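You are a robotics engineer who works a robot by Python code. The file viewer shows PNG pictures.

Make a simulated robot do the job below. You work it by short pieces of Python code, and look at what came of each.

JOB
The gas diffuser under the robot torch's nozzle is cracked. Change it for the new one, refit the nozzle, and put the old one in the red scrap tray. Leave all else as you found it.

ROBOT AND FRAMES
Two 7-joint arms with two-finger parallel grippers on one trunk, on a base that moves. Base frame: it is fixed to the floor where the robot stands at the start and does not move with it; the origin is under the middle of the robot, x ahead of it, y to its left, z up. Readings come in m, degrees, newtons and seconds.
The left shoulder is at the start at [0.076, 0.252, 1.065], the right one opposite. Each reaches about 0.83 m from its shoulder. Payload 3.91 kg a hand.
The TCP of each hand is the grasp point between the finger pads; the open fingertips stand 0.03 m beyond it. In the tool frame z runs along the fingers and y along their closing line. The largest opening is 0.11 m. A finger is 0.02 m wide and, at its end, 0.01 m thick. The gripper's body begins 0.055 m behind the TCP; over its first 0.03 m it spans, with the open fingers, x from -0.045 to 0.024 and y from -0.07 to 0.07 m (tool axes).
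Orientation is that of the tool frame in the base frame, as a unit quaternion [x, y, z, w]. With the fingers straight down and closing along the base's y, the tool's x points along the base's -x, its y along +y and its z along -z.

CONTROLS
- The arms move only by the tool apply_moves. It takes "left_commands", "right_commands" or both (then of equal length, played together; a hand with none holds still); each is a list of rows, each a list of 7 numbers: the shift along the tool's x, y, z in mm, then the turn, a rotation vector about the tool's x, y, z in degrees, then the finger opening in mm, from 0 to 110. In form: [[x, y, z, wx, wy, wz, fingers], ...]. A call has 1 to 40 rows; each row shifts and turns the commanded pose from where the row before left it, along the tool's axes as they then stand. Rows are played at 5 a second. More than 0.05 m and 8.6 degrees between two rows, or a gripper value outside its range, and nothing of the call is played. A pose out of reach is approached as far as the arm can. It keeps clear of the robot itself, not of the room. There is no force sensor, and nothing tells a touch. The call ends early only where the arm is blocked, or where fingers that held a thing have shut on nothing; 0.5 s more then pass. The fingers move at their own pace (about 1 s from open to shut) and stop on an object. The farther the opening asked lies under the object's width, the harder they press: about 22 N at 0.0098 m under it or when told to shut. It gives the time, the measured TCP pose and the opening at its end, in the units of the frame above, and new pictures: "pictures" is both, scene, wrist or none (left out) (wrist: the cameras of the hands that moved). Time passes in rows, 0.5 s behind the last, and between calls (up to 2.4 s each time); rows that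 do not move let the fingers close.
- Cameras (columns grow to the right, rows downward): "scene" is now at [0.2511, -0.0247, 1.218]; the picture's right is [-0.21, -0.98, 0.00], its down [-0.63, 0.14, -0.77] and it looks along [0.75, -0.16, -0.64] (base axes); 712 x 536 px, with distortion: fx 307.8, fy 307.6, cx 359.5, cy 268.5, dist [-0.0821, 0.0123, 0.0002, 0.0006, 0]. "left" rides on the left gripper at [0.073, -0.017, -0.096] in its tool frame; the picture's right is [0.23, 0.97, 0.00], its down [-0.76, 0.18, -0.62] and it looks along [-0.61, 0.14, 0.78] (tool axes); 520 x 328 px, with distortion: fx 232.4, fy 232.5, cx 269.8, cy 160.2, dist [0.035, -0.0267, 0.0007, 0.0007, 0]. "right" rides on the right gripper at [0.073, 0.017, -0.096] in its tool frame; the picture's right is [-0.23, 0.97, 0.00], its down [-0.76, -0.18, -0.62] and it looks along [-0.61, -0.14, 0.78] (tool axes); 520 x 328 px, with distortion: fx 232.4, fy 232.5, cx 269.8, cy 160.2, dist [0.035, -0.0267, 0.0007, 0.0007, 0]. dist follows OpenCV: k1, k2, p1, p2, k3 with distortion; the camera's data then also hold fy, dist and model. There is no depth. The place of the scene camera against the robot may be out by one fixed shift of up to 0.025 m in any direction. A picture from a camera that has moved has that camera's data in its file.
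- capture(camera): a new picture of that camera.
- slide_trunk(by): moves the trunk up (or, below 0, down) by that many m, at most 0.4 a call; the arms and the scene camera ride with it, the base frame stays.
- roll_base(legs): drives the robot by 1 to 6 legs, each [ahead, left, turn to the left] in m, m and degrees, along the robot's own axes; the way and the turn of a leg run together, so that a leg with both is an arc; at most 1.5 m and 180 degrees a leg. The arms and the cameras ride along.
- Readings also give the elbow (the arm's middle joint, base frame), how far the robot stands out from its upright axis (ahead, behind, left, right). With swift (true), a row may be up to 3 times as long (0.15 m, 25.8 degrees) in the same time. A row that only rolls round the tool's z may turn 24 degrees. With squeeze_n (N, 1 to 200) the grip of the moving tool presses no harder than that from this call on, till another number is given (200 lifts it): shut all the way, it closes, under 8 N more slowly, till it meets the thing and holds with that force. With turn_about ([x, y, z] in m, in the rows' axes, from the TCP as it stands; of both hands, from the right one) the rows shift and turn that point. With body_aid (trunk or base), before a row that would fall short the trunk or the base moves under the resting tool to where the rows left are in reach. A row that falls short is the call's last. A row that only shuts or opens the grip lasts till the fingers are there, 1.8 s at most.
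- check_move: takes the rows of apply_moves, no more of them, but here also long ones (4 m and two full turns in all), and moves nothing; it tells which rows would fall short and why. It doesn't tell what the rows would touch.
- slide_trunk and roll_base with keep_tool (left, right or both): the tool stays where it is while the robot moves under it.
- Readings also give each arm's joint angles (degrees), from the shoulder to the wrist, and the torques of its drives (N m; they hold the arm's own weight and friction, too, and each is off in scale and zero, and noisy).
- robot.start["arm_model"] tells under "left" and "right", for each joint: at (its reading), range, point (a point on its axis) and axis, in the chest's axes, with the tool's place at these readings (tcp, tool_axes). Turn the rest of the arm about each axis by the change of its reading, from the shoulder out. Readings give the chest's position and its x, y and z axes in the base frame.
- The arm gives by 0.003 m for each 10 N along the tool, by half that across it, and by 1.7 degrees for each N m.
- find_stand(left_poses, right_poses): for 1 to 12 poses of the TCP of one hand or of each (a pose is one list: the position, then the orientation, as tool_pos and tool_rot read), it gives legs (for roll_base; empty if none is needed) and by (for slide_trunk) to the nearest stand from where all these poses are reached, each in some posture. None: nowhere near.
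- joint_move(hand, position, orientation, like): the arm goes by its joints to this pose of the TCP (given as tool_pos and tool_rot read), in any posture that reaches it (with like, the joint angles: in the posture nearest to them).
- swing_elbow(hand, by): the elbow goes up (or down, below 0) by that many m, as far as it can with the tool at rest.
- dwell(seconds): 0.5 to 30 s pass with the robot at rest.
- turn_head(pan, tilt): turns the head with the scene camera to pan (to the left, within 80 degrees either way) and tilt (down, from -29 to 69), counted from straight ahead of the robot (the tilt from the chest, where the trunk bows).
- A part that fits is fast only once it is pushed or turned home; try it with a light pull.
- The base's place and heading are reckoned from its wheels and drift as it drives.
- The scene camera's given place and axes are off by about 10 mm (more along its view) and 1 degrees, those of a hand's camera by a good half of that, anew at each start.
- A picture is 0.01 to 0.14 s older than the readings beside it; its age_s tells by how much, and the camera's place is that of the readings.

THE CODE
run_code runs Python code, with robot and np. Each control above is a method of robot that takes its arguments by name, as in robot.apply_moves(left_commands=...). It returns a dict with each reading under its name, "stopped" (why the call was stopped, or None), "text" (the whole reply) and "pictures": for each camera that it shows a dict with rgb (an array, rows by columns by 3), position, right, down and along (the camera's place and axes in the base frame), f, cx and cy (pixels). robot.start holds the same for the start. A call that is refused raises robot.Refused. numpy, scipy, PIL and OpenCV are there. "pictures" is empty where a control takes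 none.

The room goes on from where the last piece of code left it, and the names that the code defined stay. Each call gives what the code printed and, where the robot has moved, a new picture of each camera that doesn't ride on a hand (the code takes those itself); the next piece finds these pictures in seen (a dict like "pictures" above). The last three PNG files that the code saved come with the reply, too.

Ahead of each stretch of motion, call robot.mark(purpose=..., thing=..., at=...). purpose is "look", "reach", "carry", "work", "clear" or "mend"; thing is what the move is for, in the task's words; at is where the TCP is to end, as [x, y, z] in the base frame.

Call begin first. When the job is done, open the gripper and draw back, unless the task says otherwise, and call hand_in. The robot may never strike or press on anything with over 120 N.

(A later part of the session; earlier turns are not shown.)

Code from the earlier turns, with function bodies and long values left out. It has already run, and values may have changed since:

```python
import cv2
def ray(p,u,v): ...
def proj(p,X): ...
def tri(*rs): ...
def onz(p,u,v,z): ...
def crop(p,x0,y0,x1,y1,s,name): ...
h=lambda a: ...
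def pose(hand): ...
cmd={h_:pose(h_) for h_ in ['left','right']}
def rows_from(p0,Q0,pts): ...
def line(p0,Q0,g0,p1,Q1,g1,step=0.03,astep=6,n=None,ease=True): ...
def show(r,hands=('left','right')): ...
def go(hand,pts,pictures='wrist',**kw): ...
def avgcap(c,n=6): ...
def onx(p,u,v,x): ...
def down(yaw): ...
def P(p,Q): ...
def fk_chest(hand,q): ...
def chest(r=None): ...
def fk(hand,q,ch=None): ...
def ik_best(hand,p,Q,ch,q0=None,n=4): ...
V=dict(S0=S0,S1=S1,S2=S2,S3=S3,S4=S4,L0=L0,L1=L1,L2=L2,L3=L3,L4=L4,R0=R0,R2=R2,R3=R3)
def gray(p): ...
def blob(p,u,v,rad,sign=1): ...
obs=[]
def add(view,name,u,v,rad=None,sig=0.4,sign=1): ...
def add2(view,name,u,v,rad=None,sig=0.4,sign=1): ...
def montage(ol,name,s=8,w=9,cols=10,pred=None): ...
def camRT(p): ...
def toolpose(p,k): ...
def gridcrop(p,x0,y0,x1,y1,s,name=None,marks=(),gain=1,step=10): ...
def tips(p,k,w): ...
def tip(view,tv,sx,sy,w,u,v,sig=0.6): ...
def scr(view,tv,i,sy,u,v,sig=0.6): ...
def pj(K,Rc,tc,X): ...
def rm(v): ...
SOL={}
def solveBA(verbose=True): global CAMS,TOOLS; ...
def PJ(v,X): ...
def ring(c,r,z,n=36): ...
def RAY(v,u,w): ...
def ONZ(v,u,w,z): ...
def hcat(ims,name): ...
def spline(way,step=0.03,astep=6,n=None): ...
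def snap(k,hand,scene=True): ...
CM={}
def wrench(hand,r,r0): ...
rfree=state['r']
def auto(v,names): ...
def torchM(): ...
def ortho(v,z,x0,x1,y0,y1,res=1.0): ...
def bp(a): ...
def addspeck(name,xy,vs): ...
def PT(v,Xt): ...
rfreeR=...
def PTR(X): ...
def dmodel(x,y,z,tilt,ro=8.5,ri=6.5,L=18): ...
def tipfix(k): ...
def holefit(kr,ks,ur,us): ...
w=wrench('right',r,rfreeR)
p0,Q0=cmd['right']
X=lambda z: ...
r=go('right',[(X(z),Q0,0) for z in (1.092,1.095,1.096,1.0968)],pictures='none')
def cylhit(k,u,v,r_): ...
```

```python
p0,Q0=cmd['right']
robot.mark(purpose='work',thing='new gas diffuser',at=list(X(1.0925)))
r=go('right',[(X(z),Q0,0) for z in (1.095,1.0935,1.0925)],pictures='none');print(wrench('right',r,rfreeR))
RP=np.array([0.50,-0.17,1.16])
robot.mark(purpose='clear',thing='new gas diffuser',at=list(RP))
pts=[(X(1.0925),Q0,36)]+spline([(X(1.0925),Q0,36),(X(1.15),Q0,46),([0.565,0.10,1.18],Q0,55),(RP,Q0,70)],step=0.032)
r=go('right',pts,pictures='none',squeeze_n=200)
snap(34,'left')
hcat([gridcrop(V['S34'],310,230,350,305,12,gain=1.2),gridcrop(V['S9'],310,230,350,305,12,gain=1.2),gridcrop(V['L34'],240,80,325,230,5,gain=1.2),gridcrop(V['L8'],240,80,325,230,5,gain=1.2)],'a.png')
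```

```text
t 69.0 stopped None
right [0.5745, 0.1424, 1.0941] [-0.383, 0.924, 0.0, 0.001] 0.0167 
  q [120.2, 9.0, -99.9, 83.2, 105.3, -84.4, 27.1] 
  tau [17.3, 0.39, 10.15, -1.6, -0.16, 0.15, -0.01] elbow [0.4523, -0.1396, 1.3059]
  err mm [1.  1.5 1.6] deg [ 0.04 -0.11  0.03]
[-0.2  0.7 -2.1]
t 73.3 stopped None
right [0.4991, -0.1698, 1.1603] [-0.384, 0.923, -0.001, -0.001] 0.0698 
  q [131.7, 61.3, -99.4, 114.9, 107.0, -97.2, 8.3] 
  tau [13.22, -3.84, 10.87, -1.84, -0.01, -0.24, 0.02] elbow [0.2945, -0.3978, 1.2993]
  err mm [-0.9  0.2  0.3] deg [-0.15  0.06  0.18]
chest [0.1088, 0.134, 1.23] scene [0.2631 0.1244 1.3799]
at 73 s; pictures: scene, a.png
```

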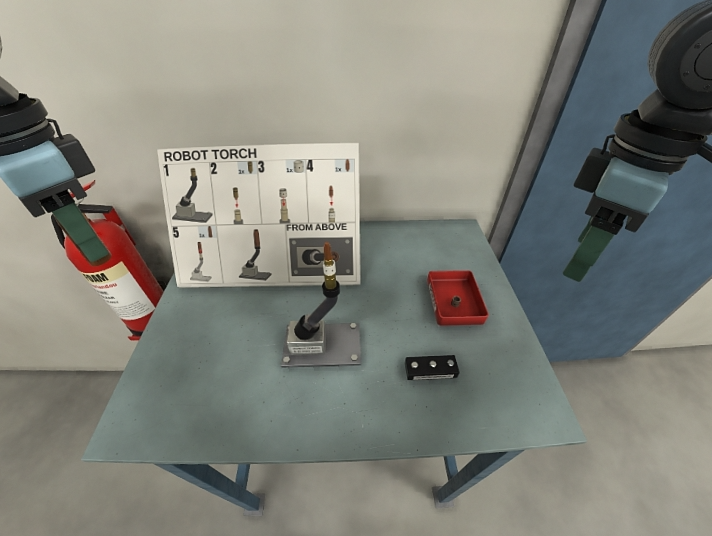

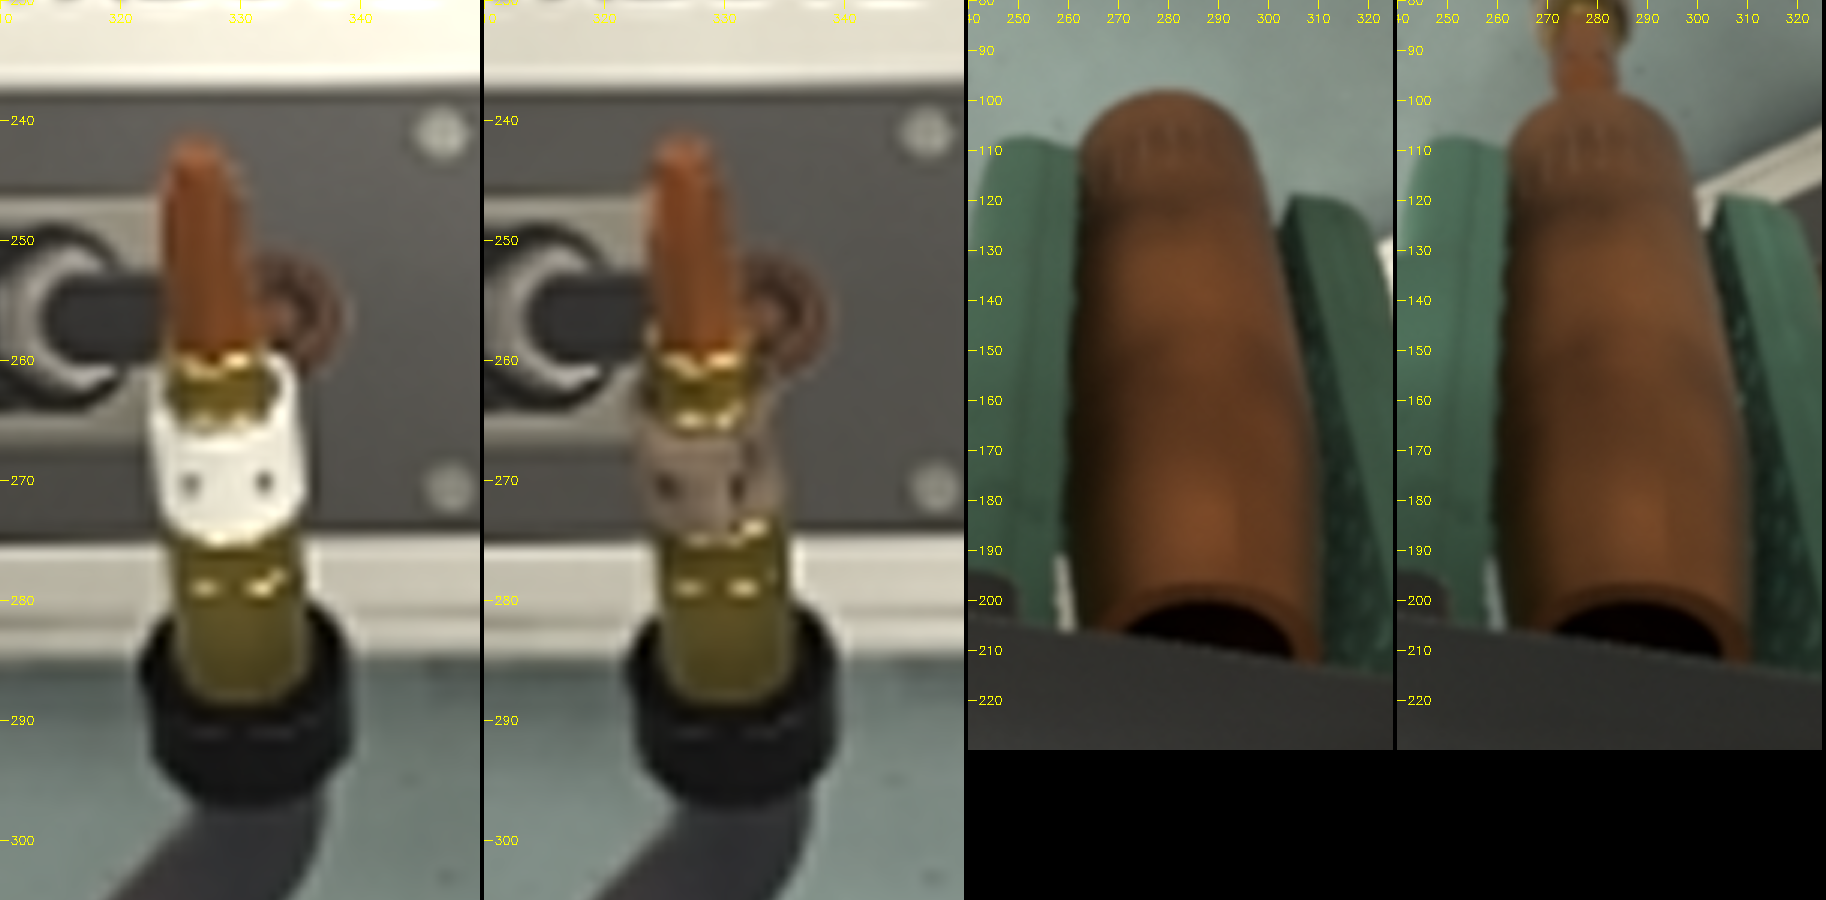

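```python
p0,QL=cmd['left'];Y=lambda z,x=0.5729,y=0.1417:np.array([x,y,z])
robot.mark(purpose='carry',thing='nozzle',at=list(Y(1.128)))
r=go('left',spline([(p0,QL,0),([0.570,0.19,1.188],QL,0),(Y(1.182),QL,0),(Y(1.168),QL,0)],step=0.03),pictures='none')
e=pose('left')[0]-np.array([0.5729,0.1405,1.168])
if np.hypot(e[0],e[1])<0.003:
    r=go('left',line(Y(1.168),QL,0,Y(1.128),QL,0,n=6),pictures='none')
rfreeL=r
snap(35,'left');solveBA(False)
hcat([gridcrop(V['S35'],305,230,355,305,10,gain=1.2),gridcrop(V['L35'],245,55,315,130,10,gain=1.2,marks=PJ('L35',torchM()))],'a.png')
hcat([V[k]['rgb'] for k in ['L6','L7','L35']],'b.png')
```

```text
t 76.5 stopped None
left [0.5738, 0.1413, 1.1676] [0.383, 0.924, -0.003, 0.001] 0.025 
  q [119.5, 11.1, -86.5, 81.4, 102.9, -97.9, 26.6] 
  tau [24.58, 1.16, 9.92, -1.28, 0.05, 0.01, -0.04] elbow [0.4521, 0.4183, 1.3096]
  err mm [ 0.9 -0.4 -0.4] deg [-0.36  0.03 -0.03]
t 78.0 stopped None
left [0.5731, 0.1417, 1.1261] [0.384, 0.923, -0.001, 0.0] 0.025 
  q [116.8, 12.0, -89.3, 84.3, 100.7, -93.9, 27.7] 
  tau [25.64, 1.13, 10.72, -1.61, 0.11, -0.14, -0.09] elbow [0.456, 0.4248, 1.2868]
  err mm [ 0.2  0.  -1.9] deg [-0.11  0.04 -0.18]
chest [0.1092, 0.1336, 1.2305] scene [0.2635 0.1245 1.3796]
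at 78 s; pictures: scene, a.png, b.png
```

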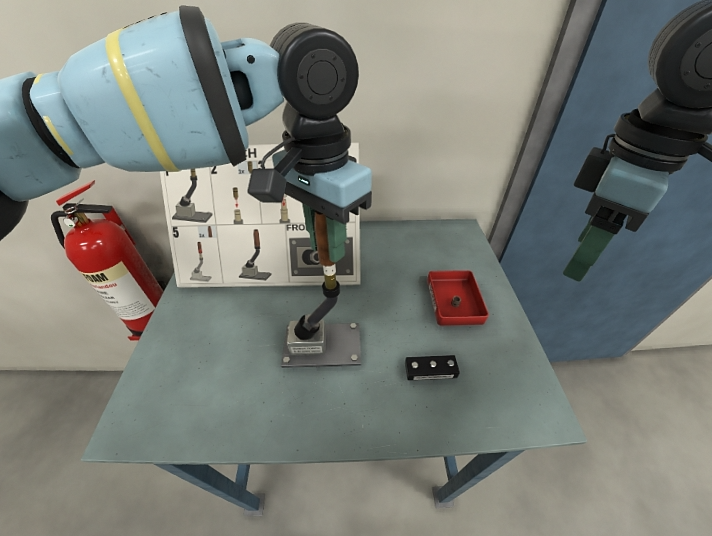

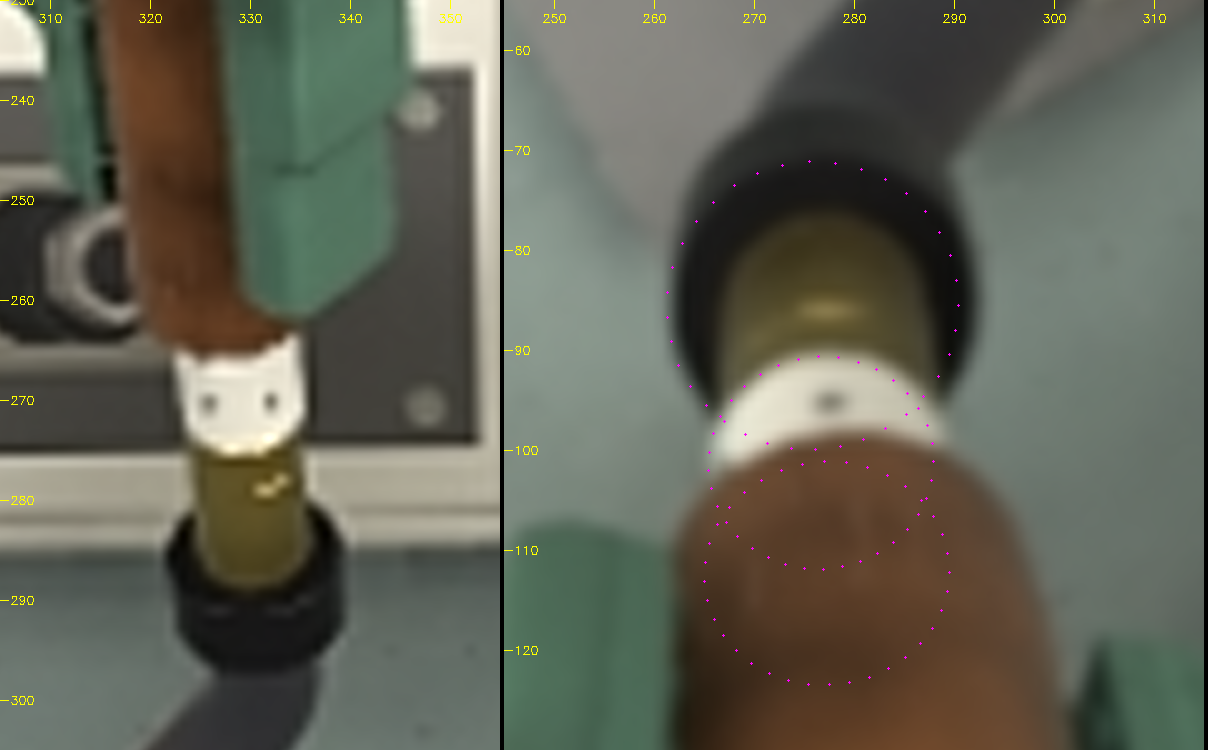

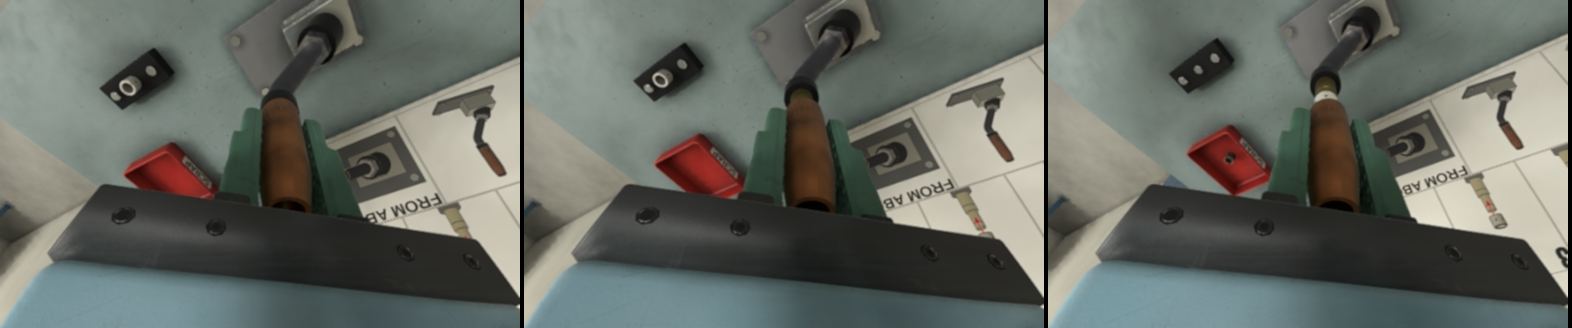

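```python
for k in ['L5','L6','L7','L8','L35']: auto(k,['NR','BL','BR','sTL','sBL'])
def edge_u(p,v,u0,u1,fn):
    a=np.asarray(p['rgbf'],np.float32);us=np.arange(u0,u1,0.05,dtype=np.float32)
    t=cv2.remap(a,us[None],np.full((1,len(us)),v,np.float32),cv2.INTER_LINEAR)[0];s=fn(t)
    m=(s[:15].mean()+s[-15:].mean())/2;i=np.argmin(np.abs(s-m));return float(us[i])
def collar(k):
    # sideways offset of the black collar against its predicted outline, mm
    N=SOL['pntop'];m=PJ(k,ring(N,13,1026,180));L=m[m[:,0].argmin()];Rr=m[m[:,0].argmax()];lum=lambda t:t.mean(1)
    a=edge_u(V[k],L[1],L[0]-3.5,L[0]+3.5,lum)-L[0];b=edge_u(V[k],Rr[1],Rr[0]-3.5,Rr[0]+3.5,lum)-Rr[0];s=26/(Rr[0]-L[0])
    return round(a*s,2),round(b*s,2)
solveBA(False);N=SOL['pntop']
def lrep(k):
    R,t=TOOLS[k];print(k,t.round(1),(t-CM[k][0]*1000).round(1),'axis in tool',(R.T@(np.array([N[0],N[1],t[2]-46])-t)).round(2),'tilt',np.degrees(R[:2,2]).round(2),collar(k))
for k in ['L5','L6','L7','L8','L35']: lrep(k)
red=lambda t:(t[:,0]-t[:,2])/(t.sum(1)+1)
for k in ['S3','S5','S6','S7','S35']: print(k,[round(edge_u(V[k],v,315.5,323,red),2) for v in (257,259,261)],np.round(blob(V[k],286,359,3),2))
```

```text
L5 [ 573.3  139.7 1073.1] [ 0.1 -0.9 -1.9] axis in tool [ 1.27  0.43 46.01] tilt [-0.11  0.22] (np.float64(-0.51), np.float64(0.61))
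L6 [ 573.   140.2 1073.5] [ 0.1 -1.5 -1.5] axis in tool [ 0.76  0.24 46.  ] tilt [-0.03  0.21] (np.float64(0.99), np.float64(0.55))
L7 [ 574.   140.8 1098.5] [ 1.1 -0.9  3.5] axis in tool [ 1.06 -0.81 46.  ] tilt [-0.04  0.17] (np.float64(-0.19), np.float64(0.19))
L8 [ 573.2  140.4 1177.2] [ 0.3 -1.3 -0.8] axis in tool [ 0.66 -0.03 46.  ] tilt [-0.07  0.22] (np.float64(-0.05), np.float64(0.15))
L35 [ 573.1  141.4 1125.9] [ 0.2 -0.3 -2.1] axis in tool [ 0.23 -0.46 46.  ] tilt [-0.05 -0.26] (np.float64(0.13), np.float64(0.43))
S3 [319.5, 319.6, 319.7] [285.78 358.97]
S5 [319.3, 319.3, 319.45] [285.67 359.08]
S6 [318.8, 319.0, 318.5] [285.62 359.11]
S7 [318.5, 319.15, 319.5] [285.9  358.89]
S35 [318.95, 319.45, 319.65] [285.8  358.98]
at 78 s; pictures: none, as the robot has not moved
```

```python
p0,QL=cmd['left'];Y=lambda z,x=0.5729,y=0.1411:np.array([x,y,z])
robot.mark(purpose='work',thing='nozzle',at=list(Y(1.084)))
r=go('left',[(Y(z),QL,0) for z in (1.1272,1.1258,1.124,1.122,1.1195)],pictures='none');w=wrench('left',r,rfreeL);print(w)
if w[2]>-5:
    r=go('left',line(Y(1.1195),QL,0,Y(1.100),QL,0,n=6,ease=False),pictures='none');w=wrench('left',r,rfreeL);print(w)
if w[2]>-5:
    r=go('left',line(Y(1.100),QL,0,Y(1.084),QL,0,n=5,ease=False),pictures='none');w=wrench('left',r,rfreeL);print(w)
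snap(36,'left');solveBA(False);auto('L36',['NR','BL','BR','sTL','sBL']);solveBA(False);lrep('L36')
hcat([gridcrop(V['S36'],305,230,355,305,10,gain=1.2),gridcrop(V['L36'],240,75,325,230,5,gain=1.2),gridcrop(V['L6'],240,75,325,230,5,gain=1.2)],'a.png')
```

```text
t 79.3 stopped None
left [0.5729, 0.1397, 1.1192] [0.384, 0.923, -0.001, 0.0] 0.025 
  q [116.1, 11.9, -89.6, 84.4, 100.1, -93.3, 27.9] 
  tau [24.71, 0.69, 10.08, -1.04, 0.09, -0.03, 0.06] elbow [0.4549, 0.4247, 1.2859]
  err mm [ 0.  -1.4 -0.3] deg [-0.11  0.04 -0.18]
[ 0.1 -0.6 -2.3]
t 80.7 stopped None
left [0.5732, 0.1399, 1.0987] [0.384, 0.923, -0.001, 0.0] 0.025 
  q [114.2, 12.1, -90.5, 85.3, 98.4, -91.8, 28.2] 
  tau [25.08, 1.25, 10.63, -1.04, 0.04, 0.08, 0.02] elbow [0.4565, 0.4273, 1.275]
  err mm [ 0.3 -1.2 -1.3] deg [-0.11  0.04 -0.18]
[ 0.5 -1.  -1.1]
t 82.0 stopped None
left [0.5727, 0.1411, 1.0856] [0.384, 0.923, -0.001, 0.001] 0.025 
  q [112.9, 12.4, -91.1, 85.9, 97.2, -90.8, 28.5] 
  tau [21.23, 0.46, 7.84, -0.25, 0.01, 0.29, 0.04] elbow [0.4581, 0.427, 1.264]
  err mm [-0.2  0.   1.6] deg [-0.15 -0.06 -0.18]
[  0.7  -2.1 -10.2]
chest [0.1088, 0.1337, 1.2306] scene [0.263  0.1245 1.3797]
L36 [ 573.1  140.6 1085.5] [ 0.2 -0.5  1.5] axis in tool [ 0.83  0.06 46.  ] tilt [ 0.03 -0.22] (np.float64(-0.47), np.float64(0.69))
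at 82 s; pictures: scene, a.png
```

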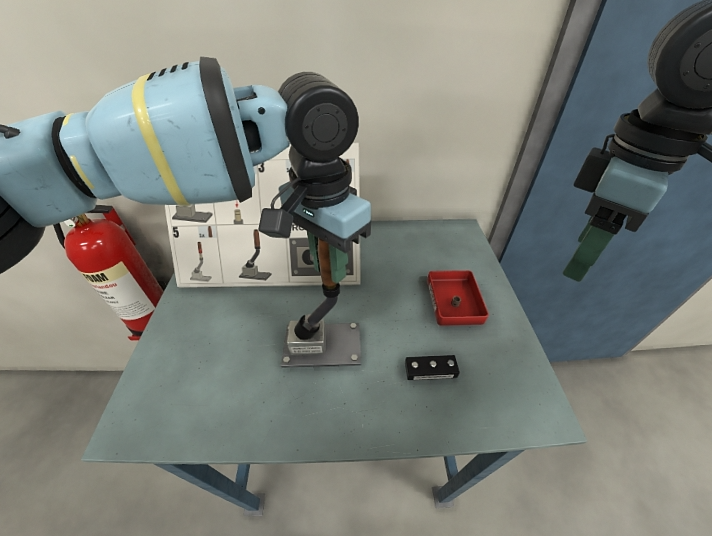

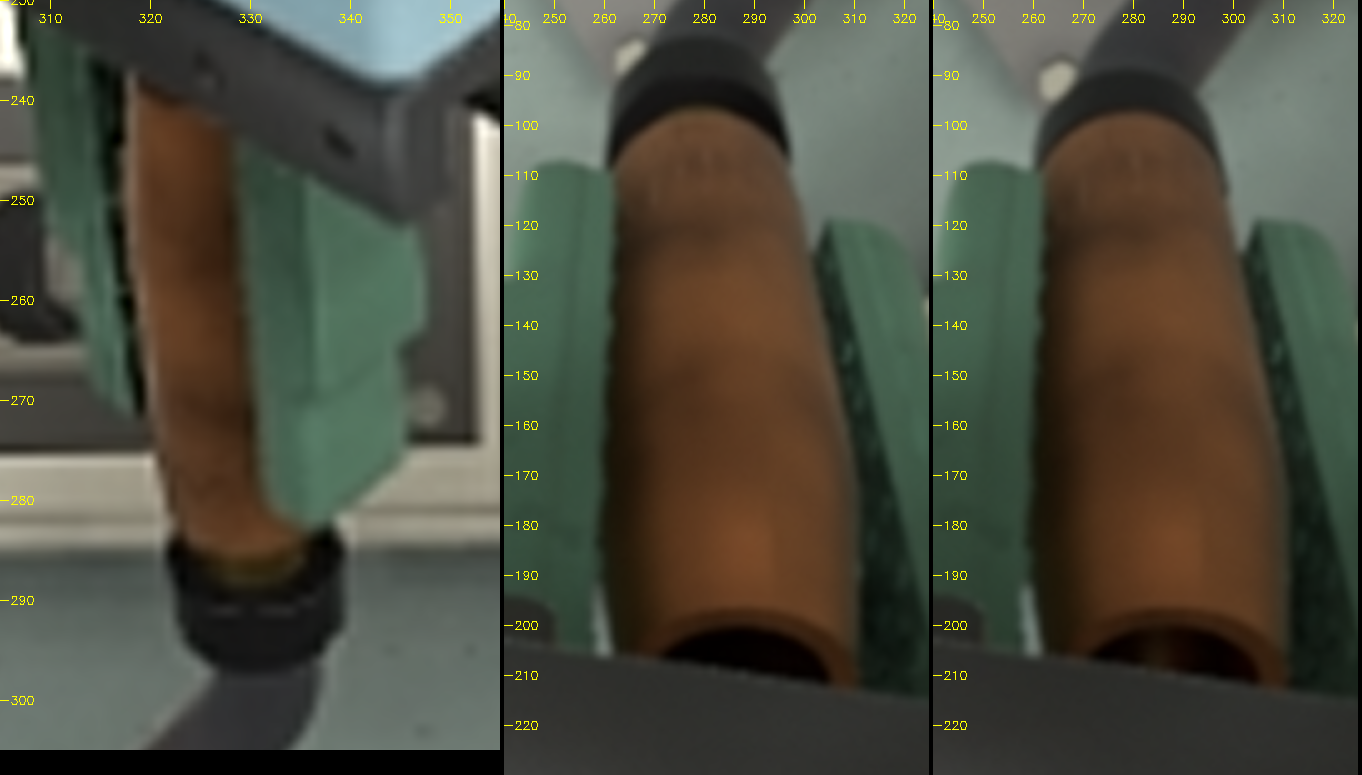

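```python
robot.mark(purpose='work',thing='nozzle',at=list(Y(1.073)))
r=go('left',line(Y(1.084),QL,0,Y(1.074),QL,0,n=5,ease=False),pictures='none');w=wrench('left',r,rfreeL);print(w)
def lsnap(n):
    k='L%d'%n;snap(n,'left');solveBA(False);auto(k,['NR','BL','BR','sTL','sBL']);solveBA(False);lrep(k)
    hcat([gridcrop(V['S%d'%n],312,240,348,305,11,gain=1.2),gridcrop(V['S6'],312,240,348,305,11,gain=1.2),gridcrop(V[k],245,75,320,230,5,gain=1.2),gridcrop(V['L6'],245,75,320,230,5,gain=1.2)],'a.png')
lsnap(37)
```

```text
t 83.3 stopped None
left [0.573, 0.141, 1.0797] [0.383, 0.924, -0.001, 0.001] 0.025 
  q [112.3, 12.2, -91.4, 85.9, 96.5, -90.4, 28.7] 
  tau [17.87, -1.59, 6.26, 0.74, 0.11, 1.08, 0.07] elbow [0.4588, 0.4234, 1.2629]
  err mm [ 0.1 -0.1  5.7] deg [-0.15 -0.06 -0.03]
[  1.1  -6.4 -17.7]
chest [0.1077, 0.1348, 1.2304] scene [0.2627 0.1249 1.3796]
L37 [ 573.2  140.7 1079. ] [ 0.3 -0.4  5. ] axis in tool [ 0.79 -0.09 46.  ] tilt [ 0.08 -0.14] (np.float64(0.07), np.float64(0.91))
at 83 s; pictures: scene, a.png
```

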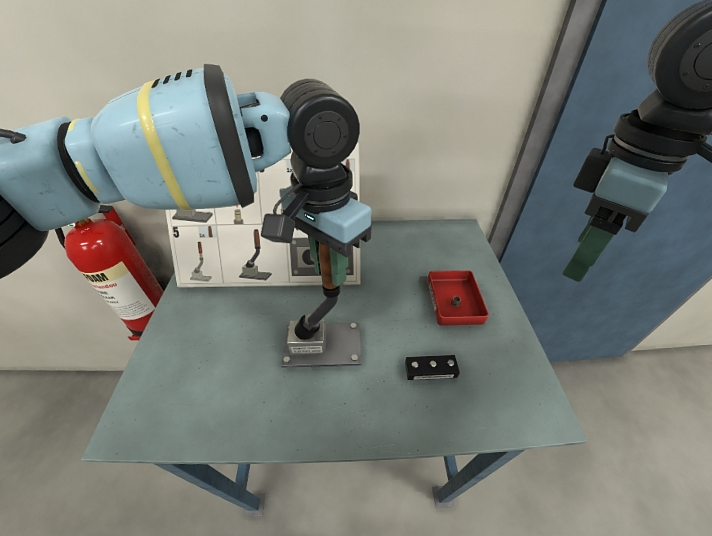

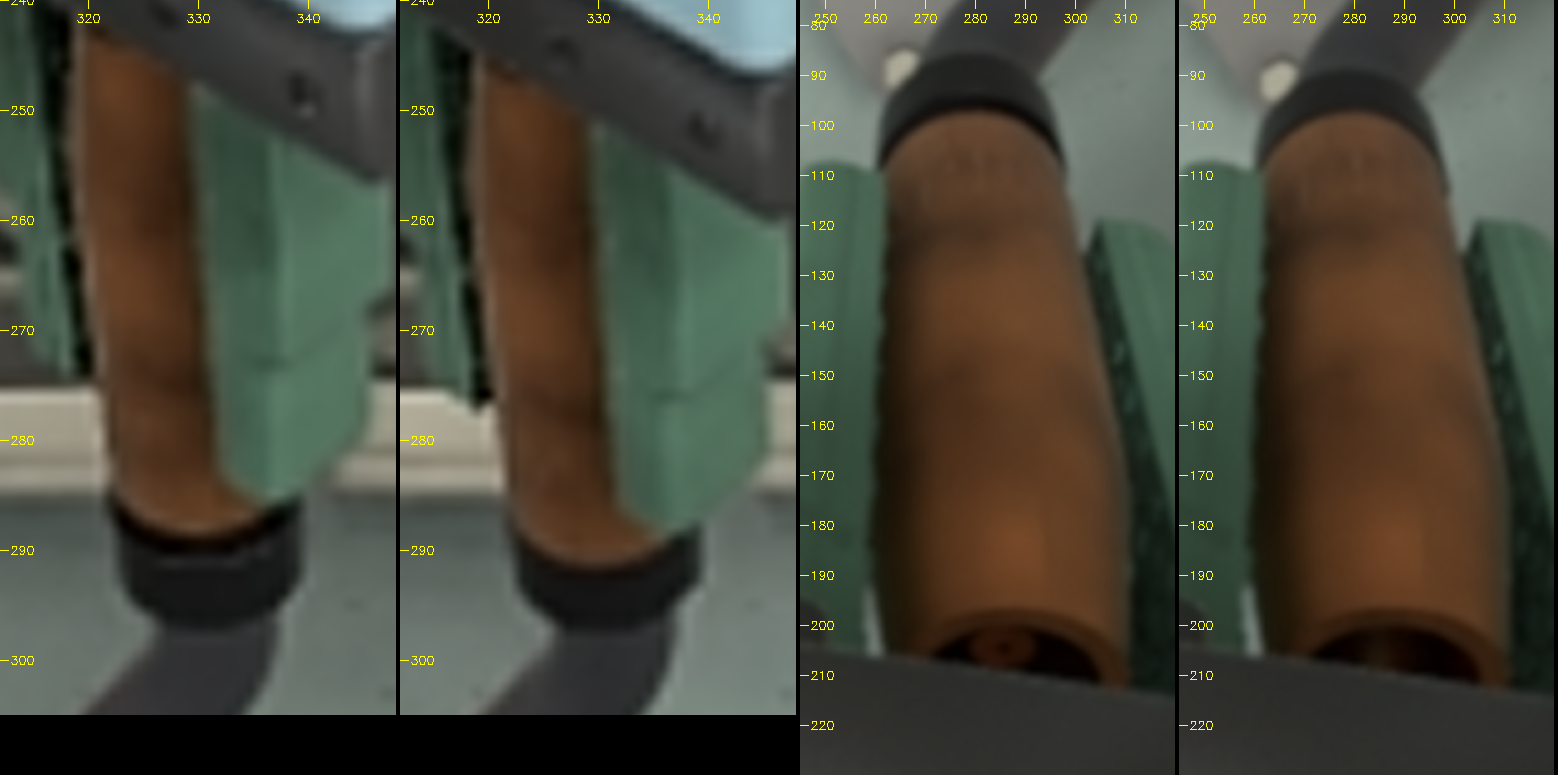

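```python
p0,_=cmd['left'];Y=lambda z,x=0.5728,y=0.1417:np.array([x,y,z])
robot.mark(purpose='work',thing='nozzle',at=list(Y(1.073)))
r=go('left',line(p0,QL,0,Y(1.062),QL,0,n=6,ease=False),pictures='none');w=wrench('left',r,rfreeL);print(w)
lsnap(38)
```

```text
t 84.8 stopped None
left [0.5731, 0.1397, 1.0719] [0.385, 0.923, -0.002, 0.004] 0.025 
  q [111.9, 12.4, -92.6, 86.1, 96.2, -88.8, 28.5] 
  tau [12.68, -0.68, 1.4, 0.89, 0.16, 0.43, 0.12] elbow [0.4581, 0.431, 1.2602]
  err mm [ 0.3 -2.   9.9] deg [-0.39 -0.34 -0.28]
[  0.3  -3.2 -29.8]
chest [0.1094, 0.134, 1.2311] scene [0.2609 0.1247 1.3809]
L38 [ 573.5  140.4 1071.5] [ 0.7 -1.3  9.5] axis in tool [ 1.49 -0.08 45.99] tilt [ 0.33 -0.4 ] (np.float64(1.28), np.float64(1.01))
at 85 s; pictures: scene, a.png
```

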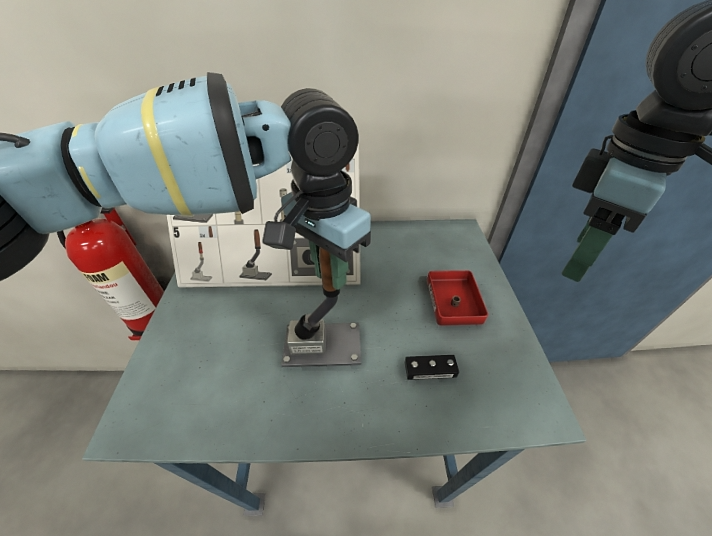

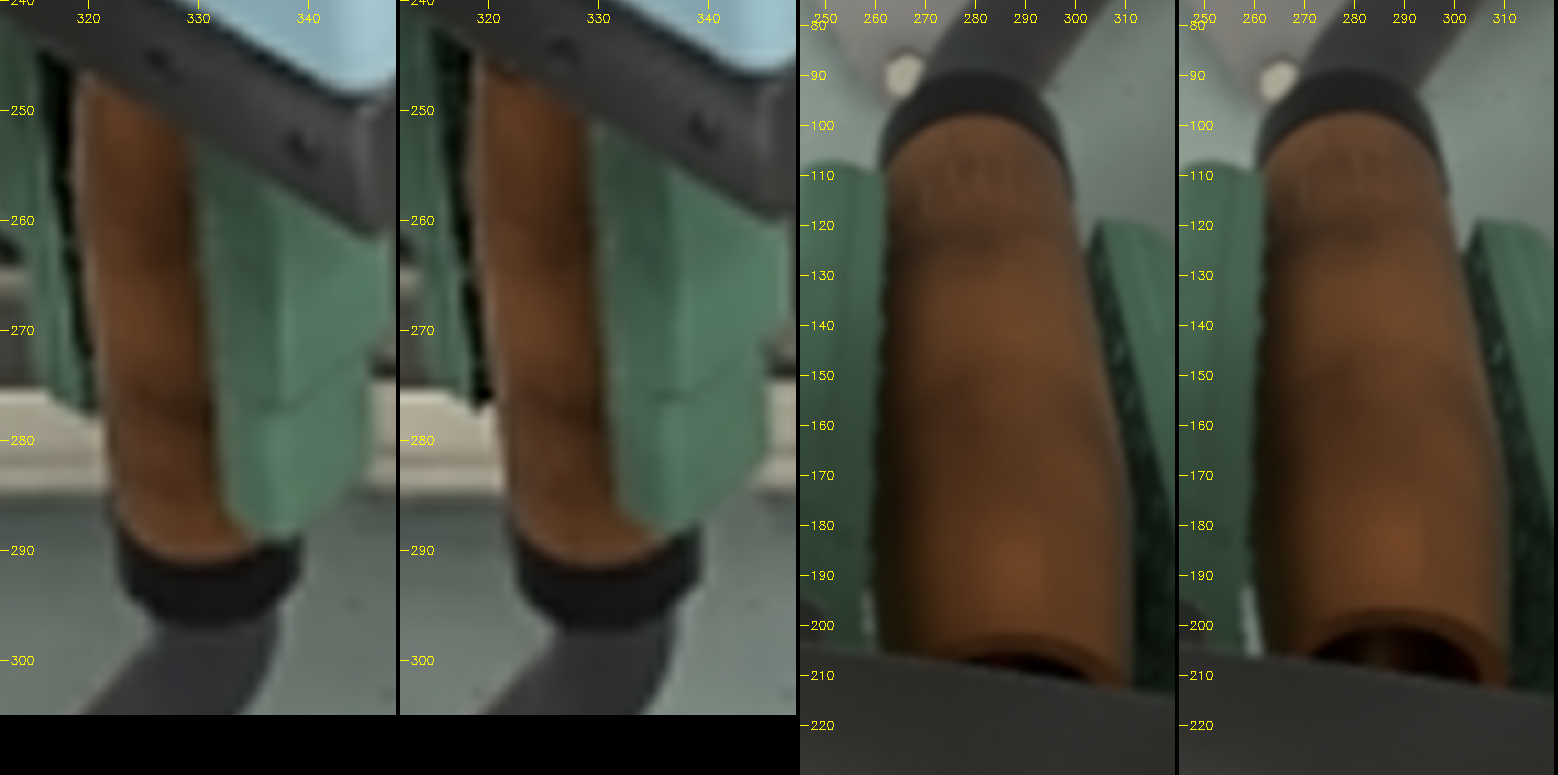

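```python
robot.mark(purpose='work',thing='nozzle',at=list(Y(1.075)))
r=go('left',[(Y(z),QL,0) for z in (1.066,1.070,1.073,1.0742,1.075)],pictures='none');w=wrench('left',r,rfree);print(w)
lsnap(39)
```

```text
t 85.9 stopped None
left [0.5732, 0.1398, 1.0719] [0.384, 0.923, -0.003, 0.003] 0.025 
  q [111.9, 12.6, -92.4, 86.6, 96.3, -88.9, 28.8] 
  tau [28.14, 1.47, 12.84, -0.79, 0.38, -1.42, -0.01] elbow [0.4547, 0.4288, 1.2595]
  err mm [ 0.4 -1.9 -3.1] deg [-0.45 -0.19 -0.18]
[-3.6  6.5 10. ]
chest [0.1093, 0.1336, 1.2293] scene [0.2636 0.1239 1.3802]
L39 [ 573.3  140.2 1071.3] [ 0.5 -1.5 -3.7] axis in tool [ 1.48  0.25 45.99] tilt [ 0.23 -0.44] (np.float64(1.08), np.float64(0.71))
at 86 s; pictures: scene, a.png
```

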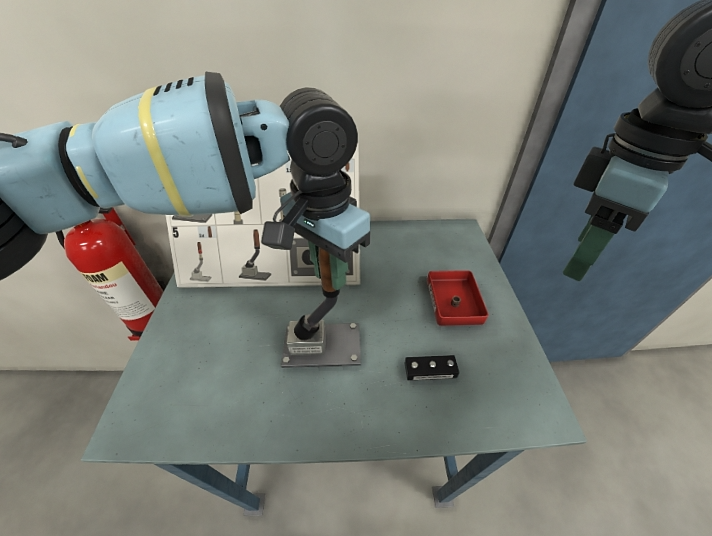

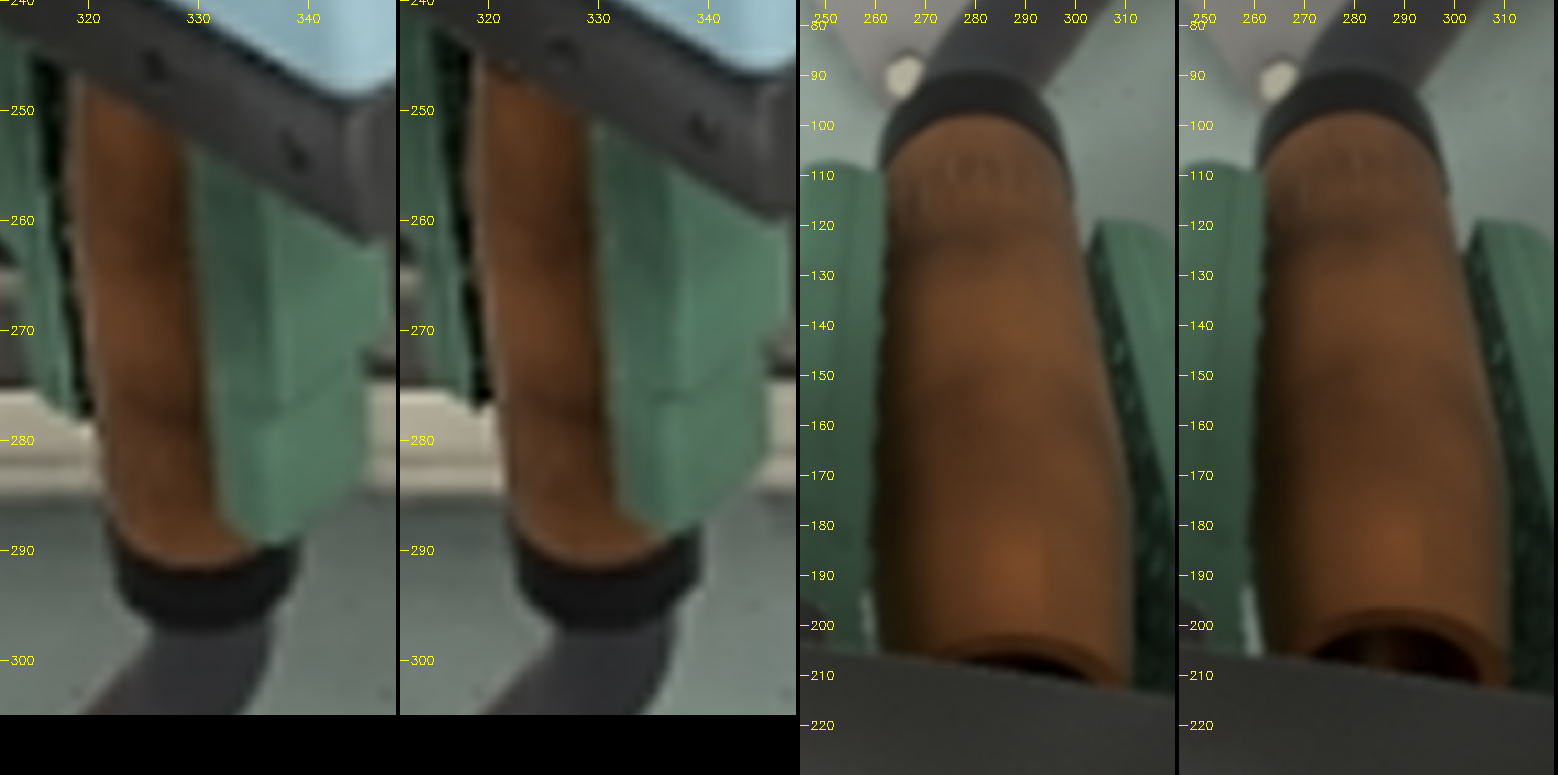

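```python
LP=np.array([0.50,0.38,1.18]);a=np.array([0.573,0.141,1.0725])
robot.mark(purpose='clear',thing='nozzle',at=list(LP))
pts=[(a,QL,0),(a,QL,48)]+spline([(a,QL,48),([a[0],a[1],1.16],QL,62),([0.562,0.185,1.19],QL,70),(LP,QL,80)],step=0.032)
r=go('left',pts,pictures='none');show(r)
snap(40,'left')
hcat([gridcrop(V['S40'],310,230,350,305,11,gain=1.2),gridcrop(V['S3'],310,230,350,305,11,gain=1.2),gridcrop(V['S40'],395,260,500,390,6,gain=1.2)],'a.png')
crop(V['L40'],0,0,520,328,2,'b.png');crop(avgcap('right'),0,0,520,328,2,'c.png')
```

```text
t 90.2 stopped None
left [0.5013, 0.3786, 1.1781] [0.385, 0.923, -0.003, 0.001] 0.081 
  q [122.2, 53.1, -84.3, 114.3, 107.4, -102.7, 18.5] 
  tau [18.3, -2.11, 9.05, -2.25, 0.01, -0.14, 0.0] elbow [0.346, 0.6335, 1.2949]
  err mm [ 1.3 -1.4 -1.9] deg [-0.36  0.03 -0.28]
t 90.2 stopped None
left [0.5013, 0.3786, 1.1781] [0.385, 0.923, -0.003, 0.001] 0.081 
  q [122.2, 53.1, -84.3, 114.3, 107.4, -102.7, 18.5] 
  tau [18.3, -2.11, 9.05, -2.25, 0.01, -0.14, 0.0] elbow [0.346, 0.6335, 1.2949]
right [0.4991, -0.1693, 1.1587] [-0.384, 0.923, -0.001, -0.001] 0.0698 
  q [131.8, 61.3, -99.3, 114.9, 107.0, -97.4, 8.4] 
  tau [12.02, -3.51, 9.98, -2.13, -0.18, 0.02, -0.06] elbow [0.2988, -0.3943, 1.3012]
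chest [0.1093, 0.1345, 1.2291] scene [0.2633 0.1244 1.3796]
at 90 s; pictures: scene, a.png, b.png, c.png
```

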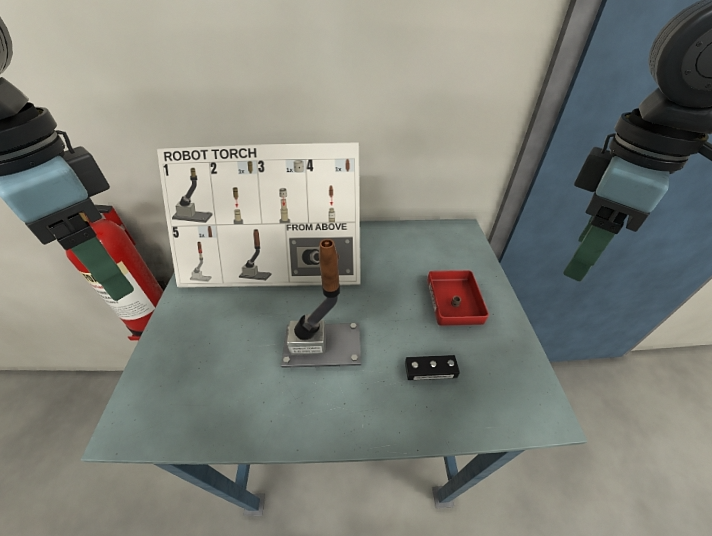

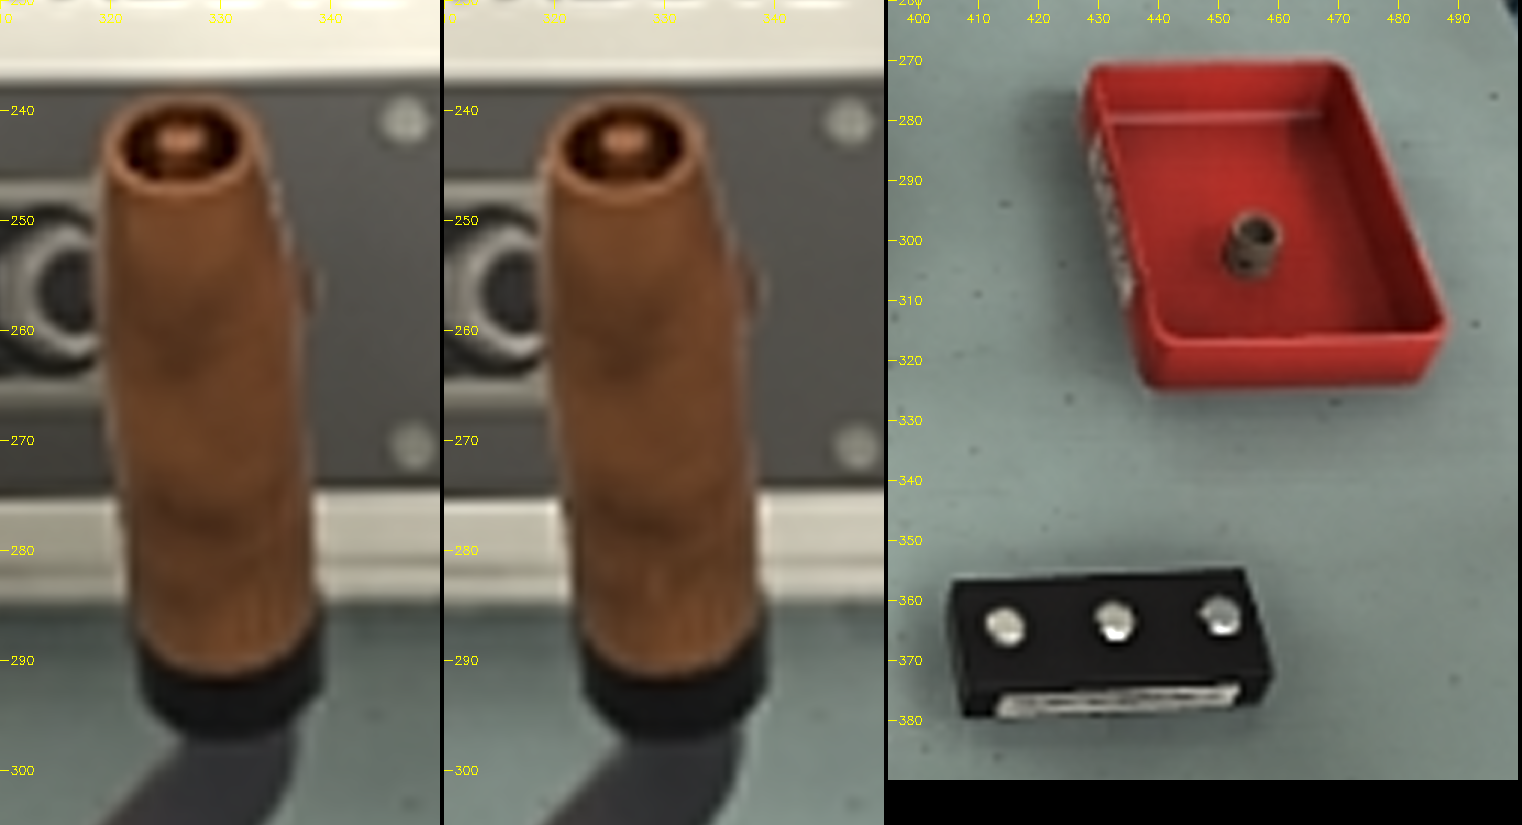

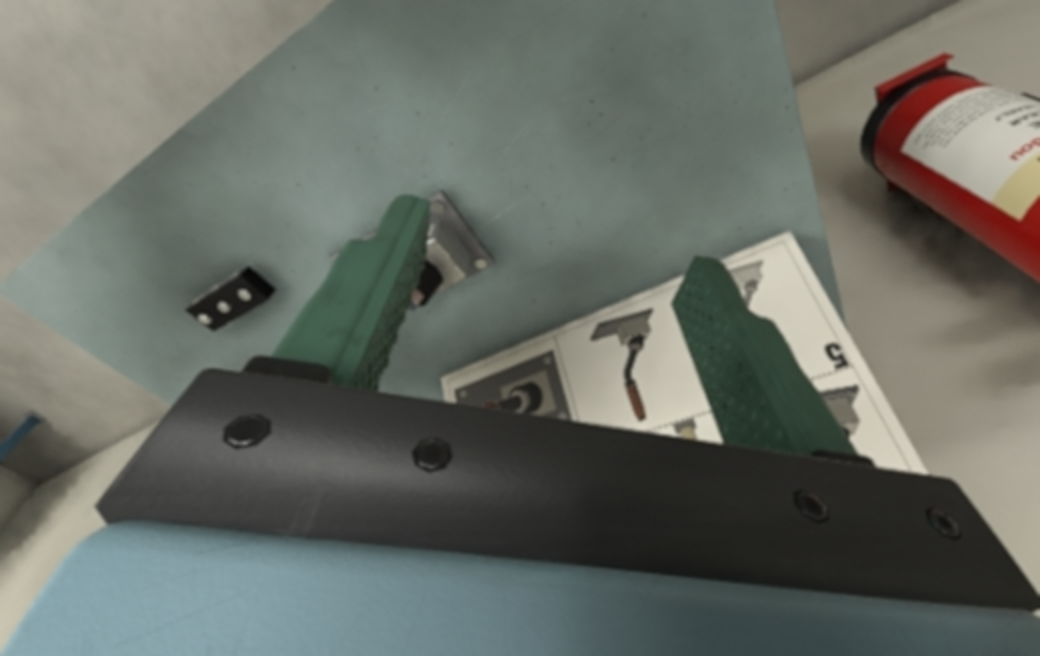

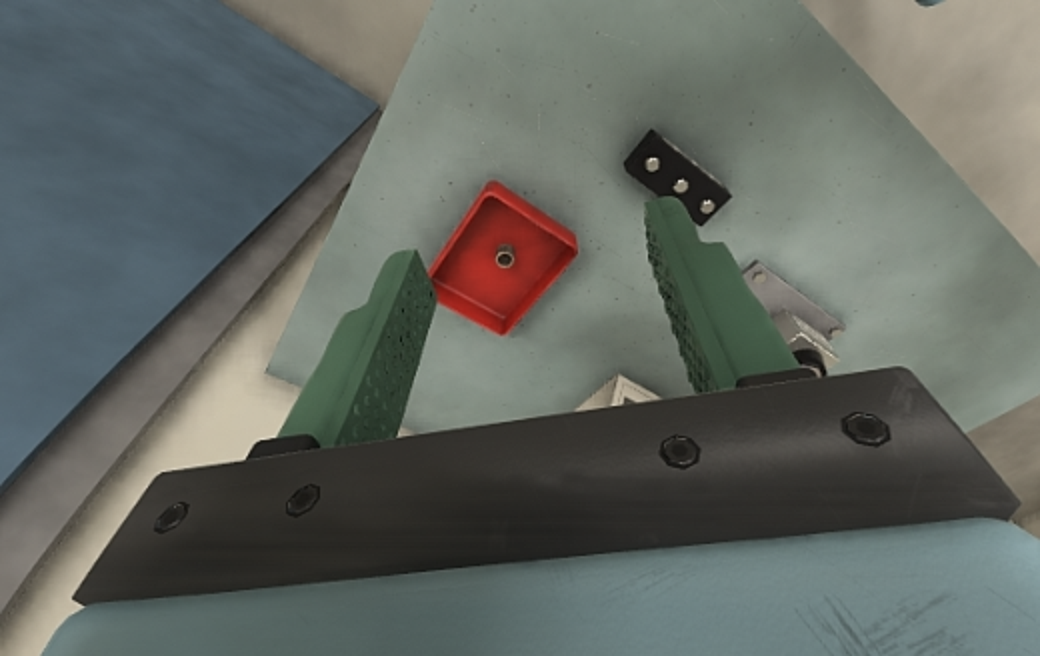

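Request:
hand_in()

```text
Handed in.
```

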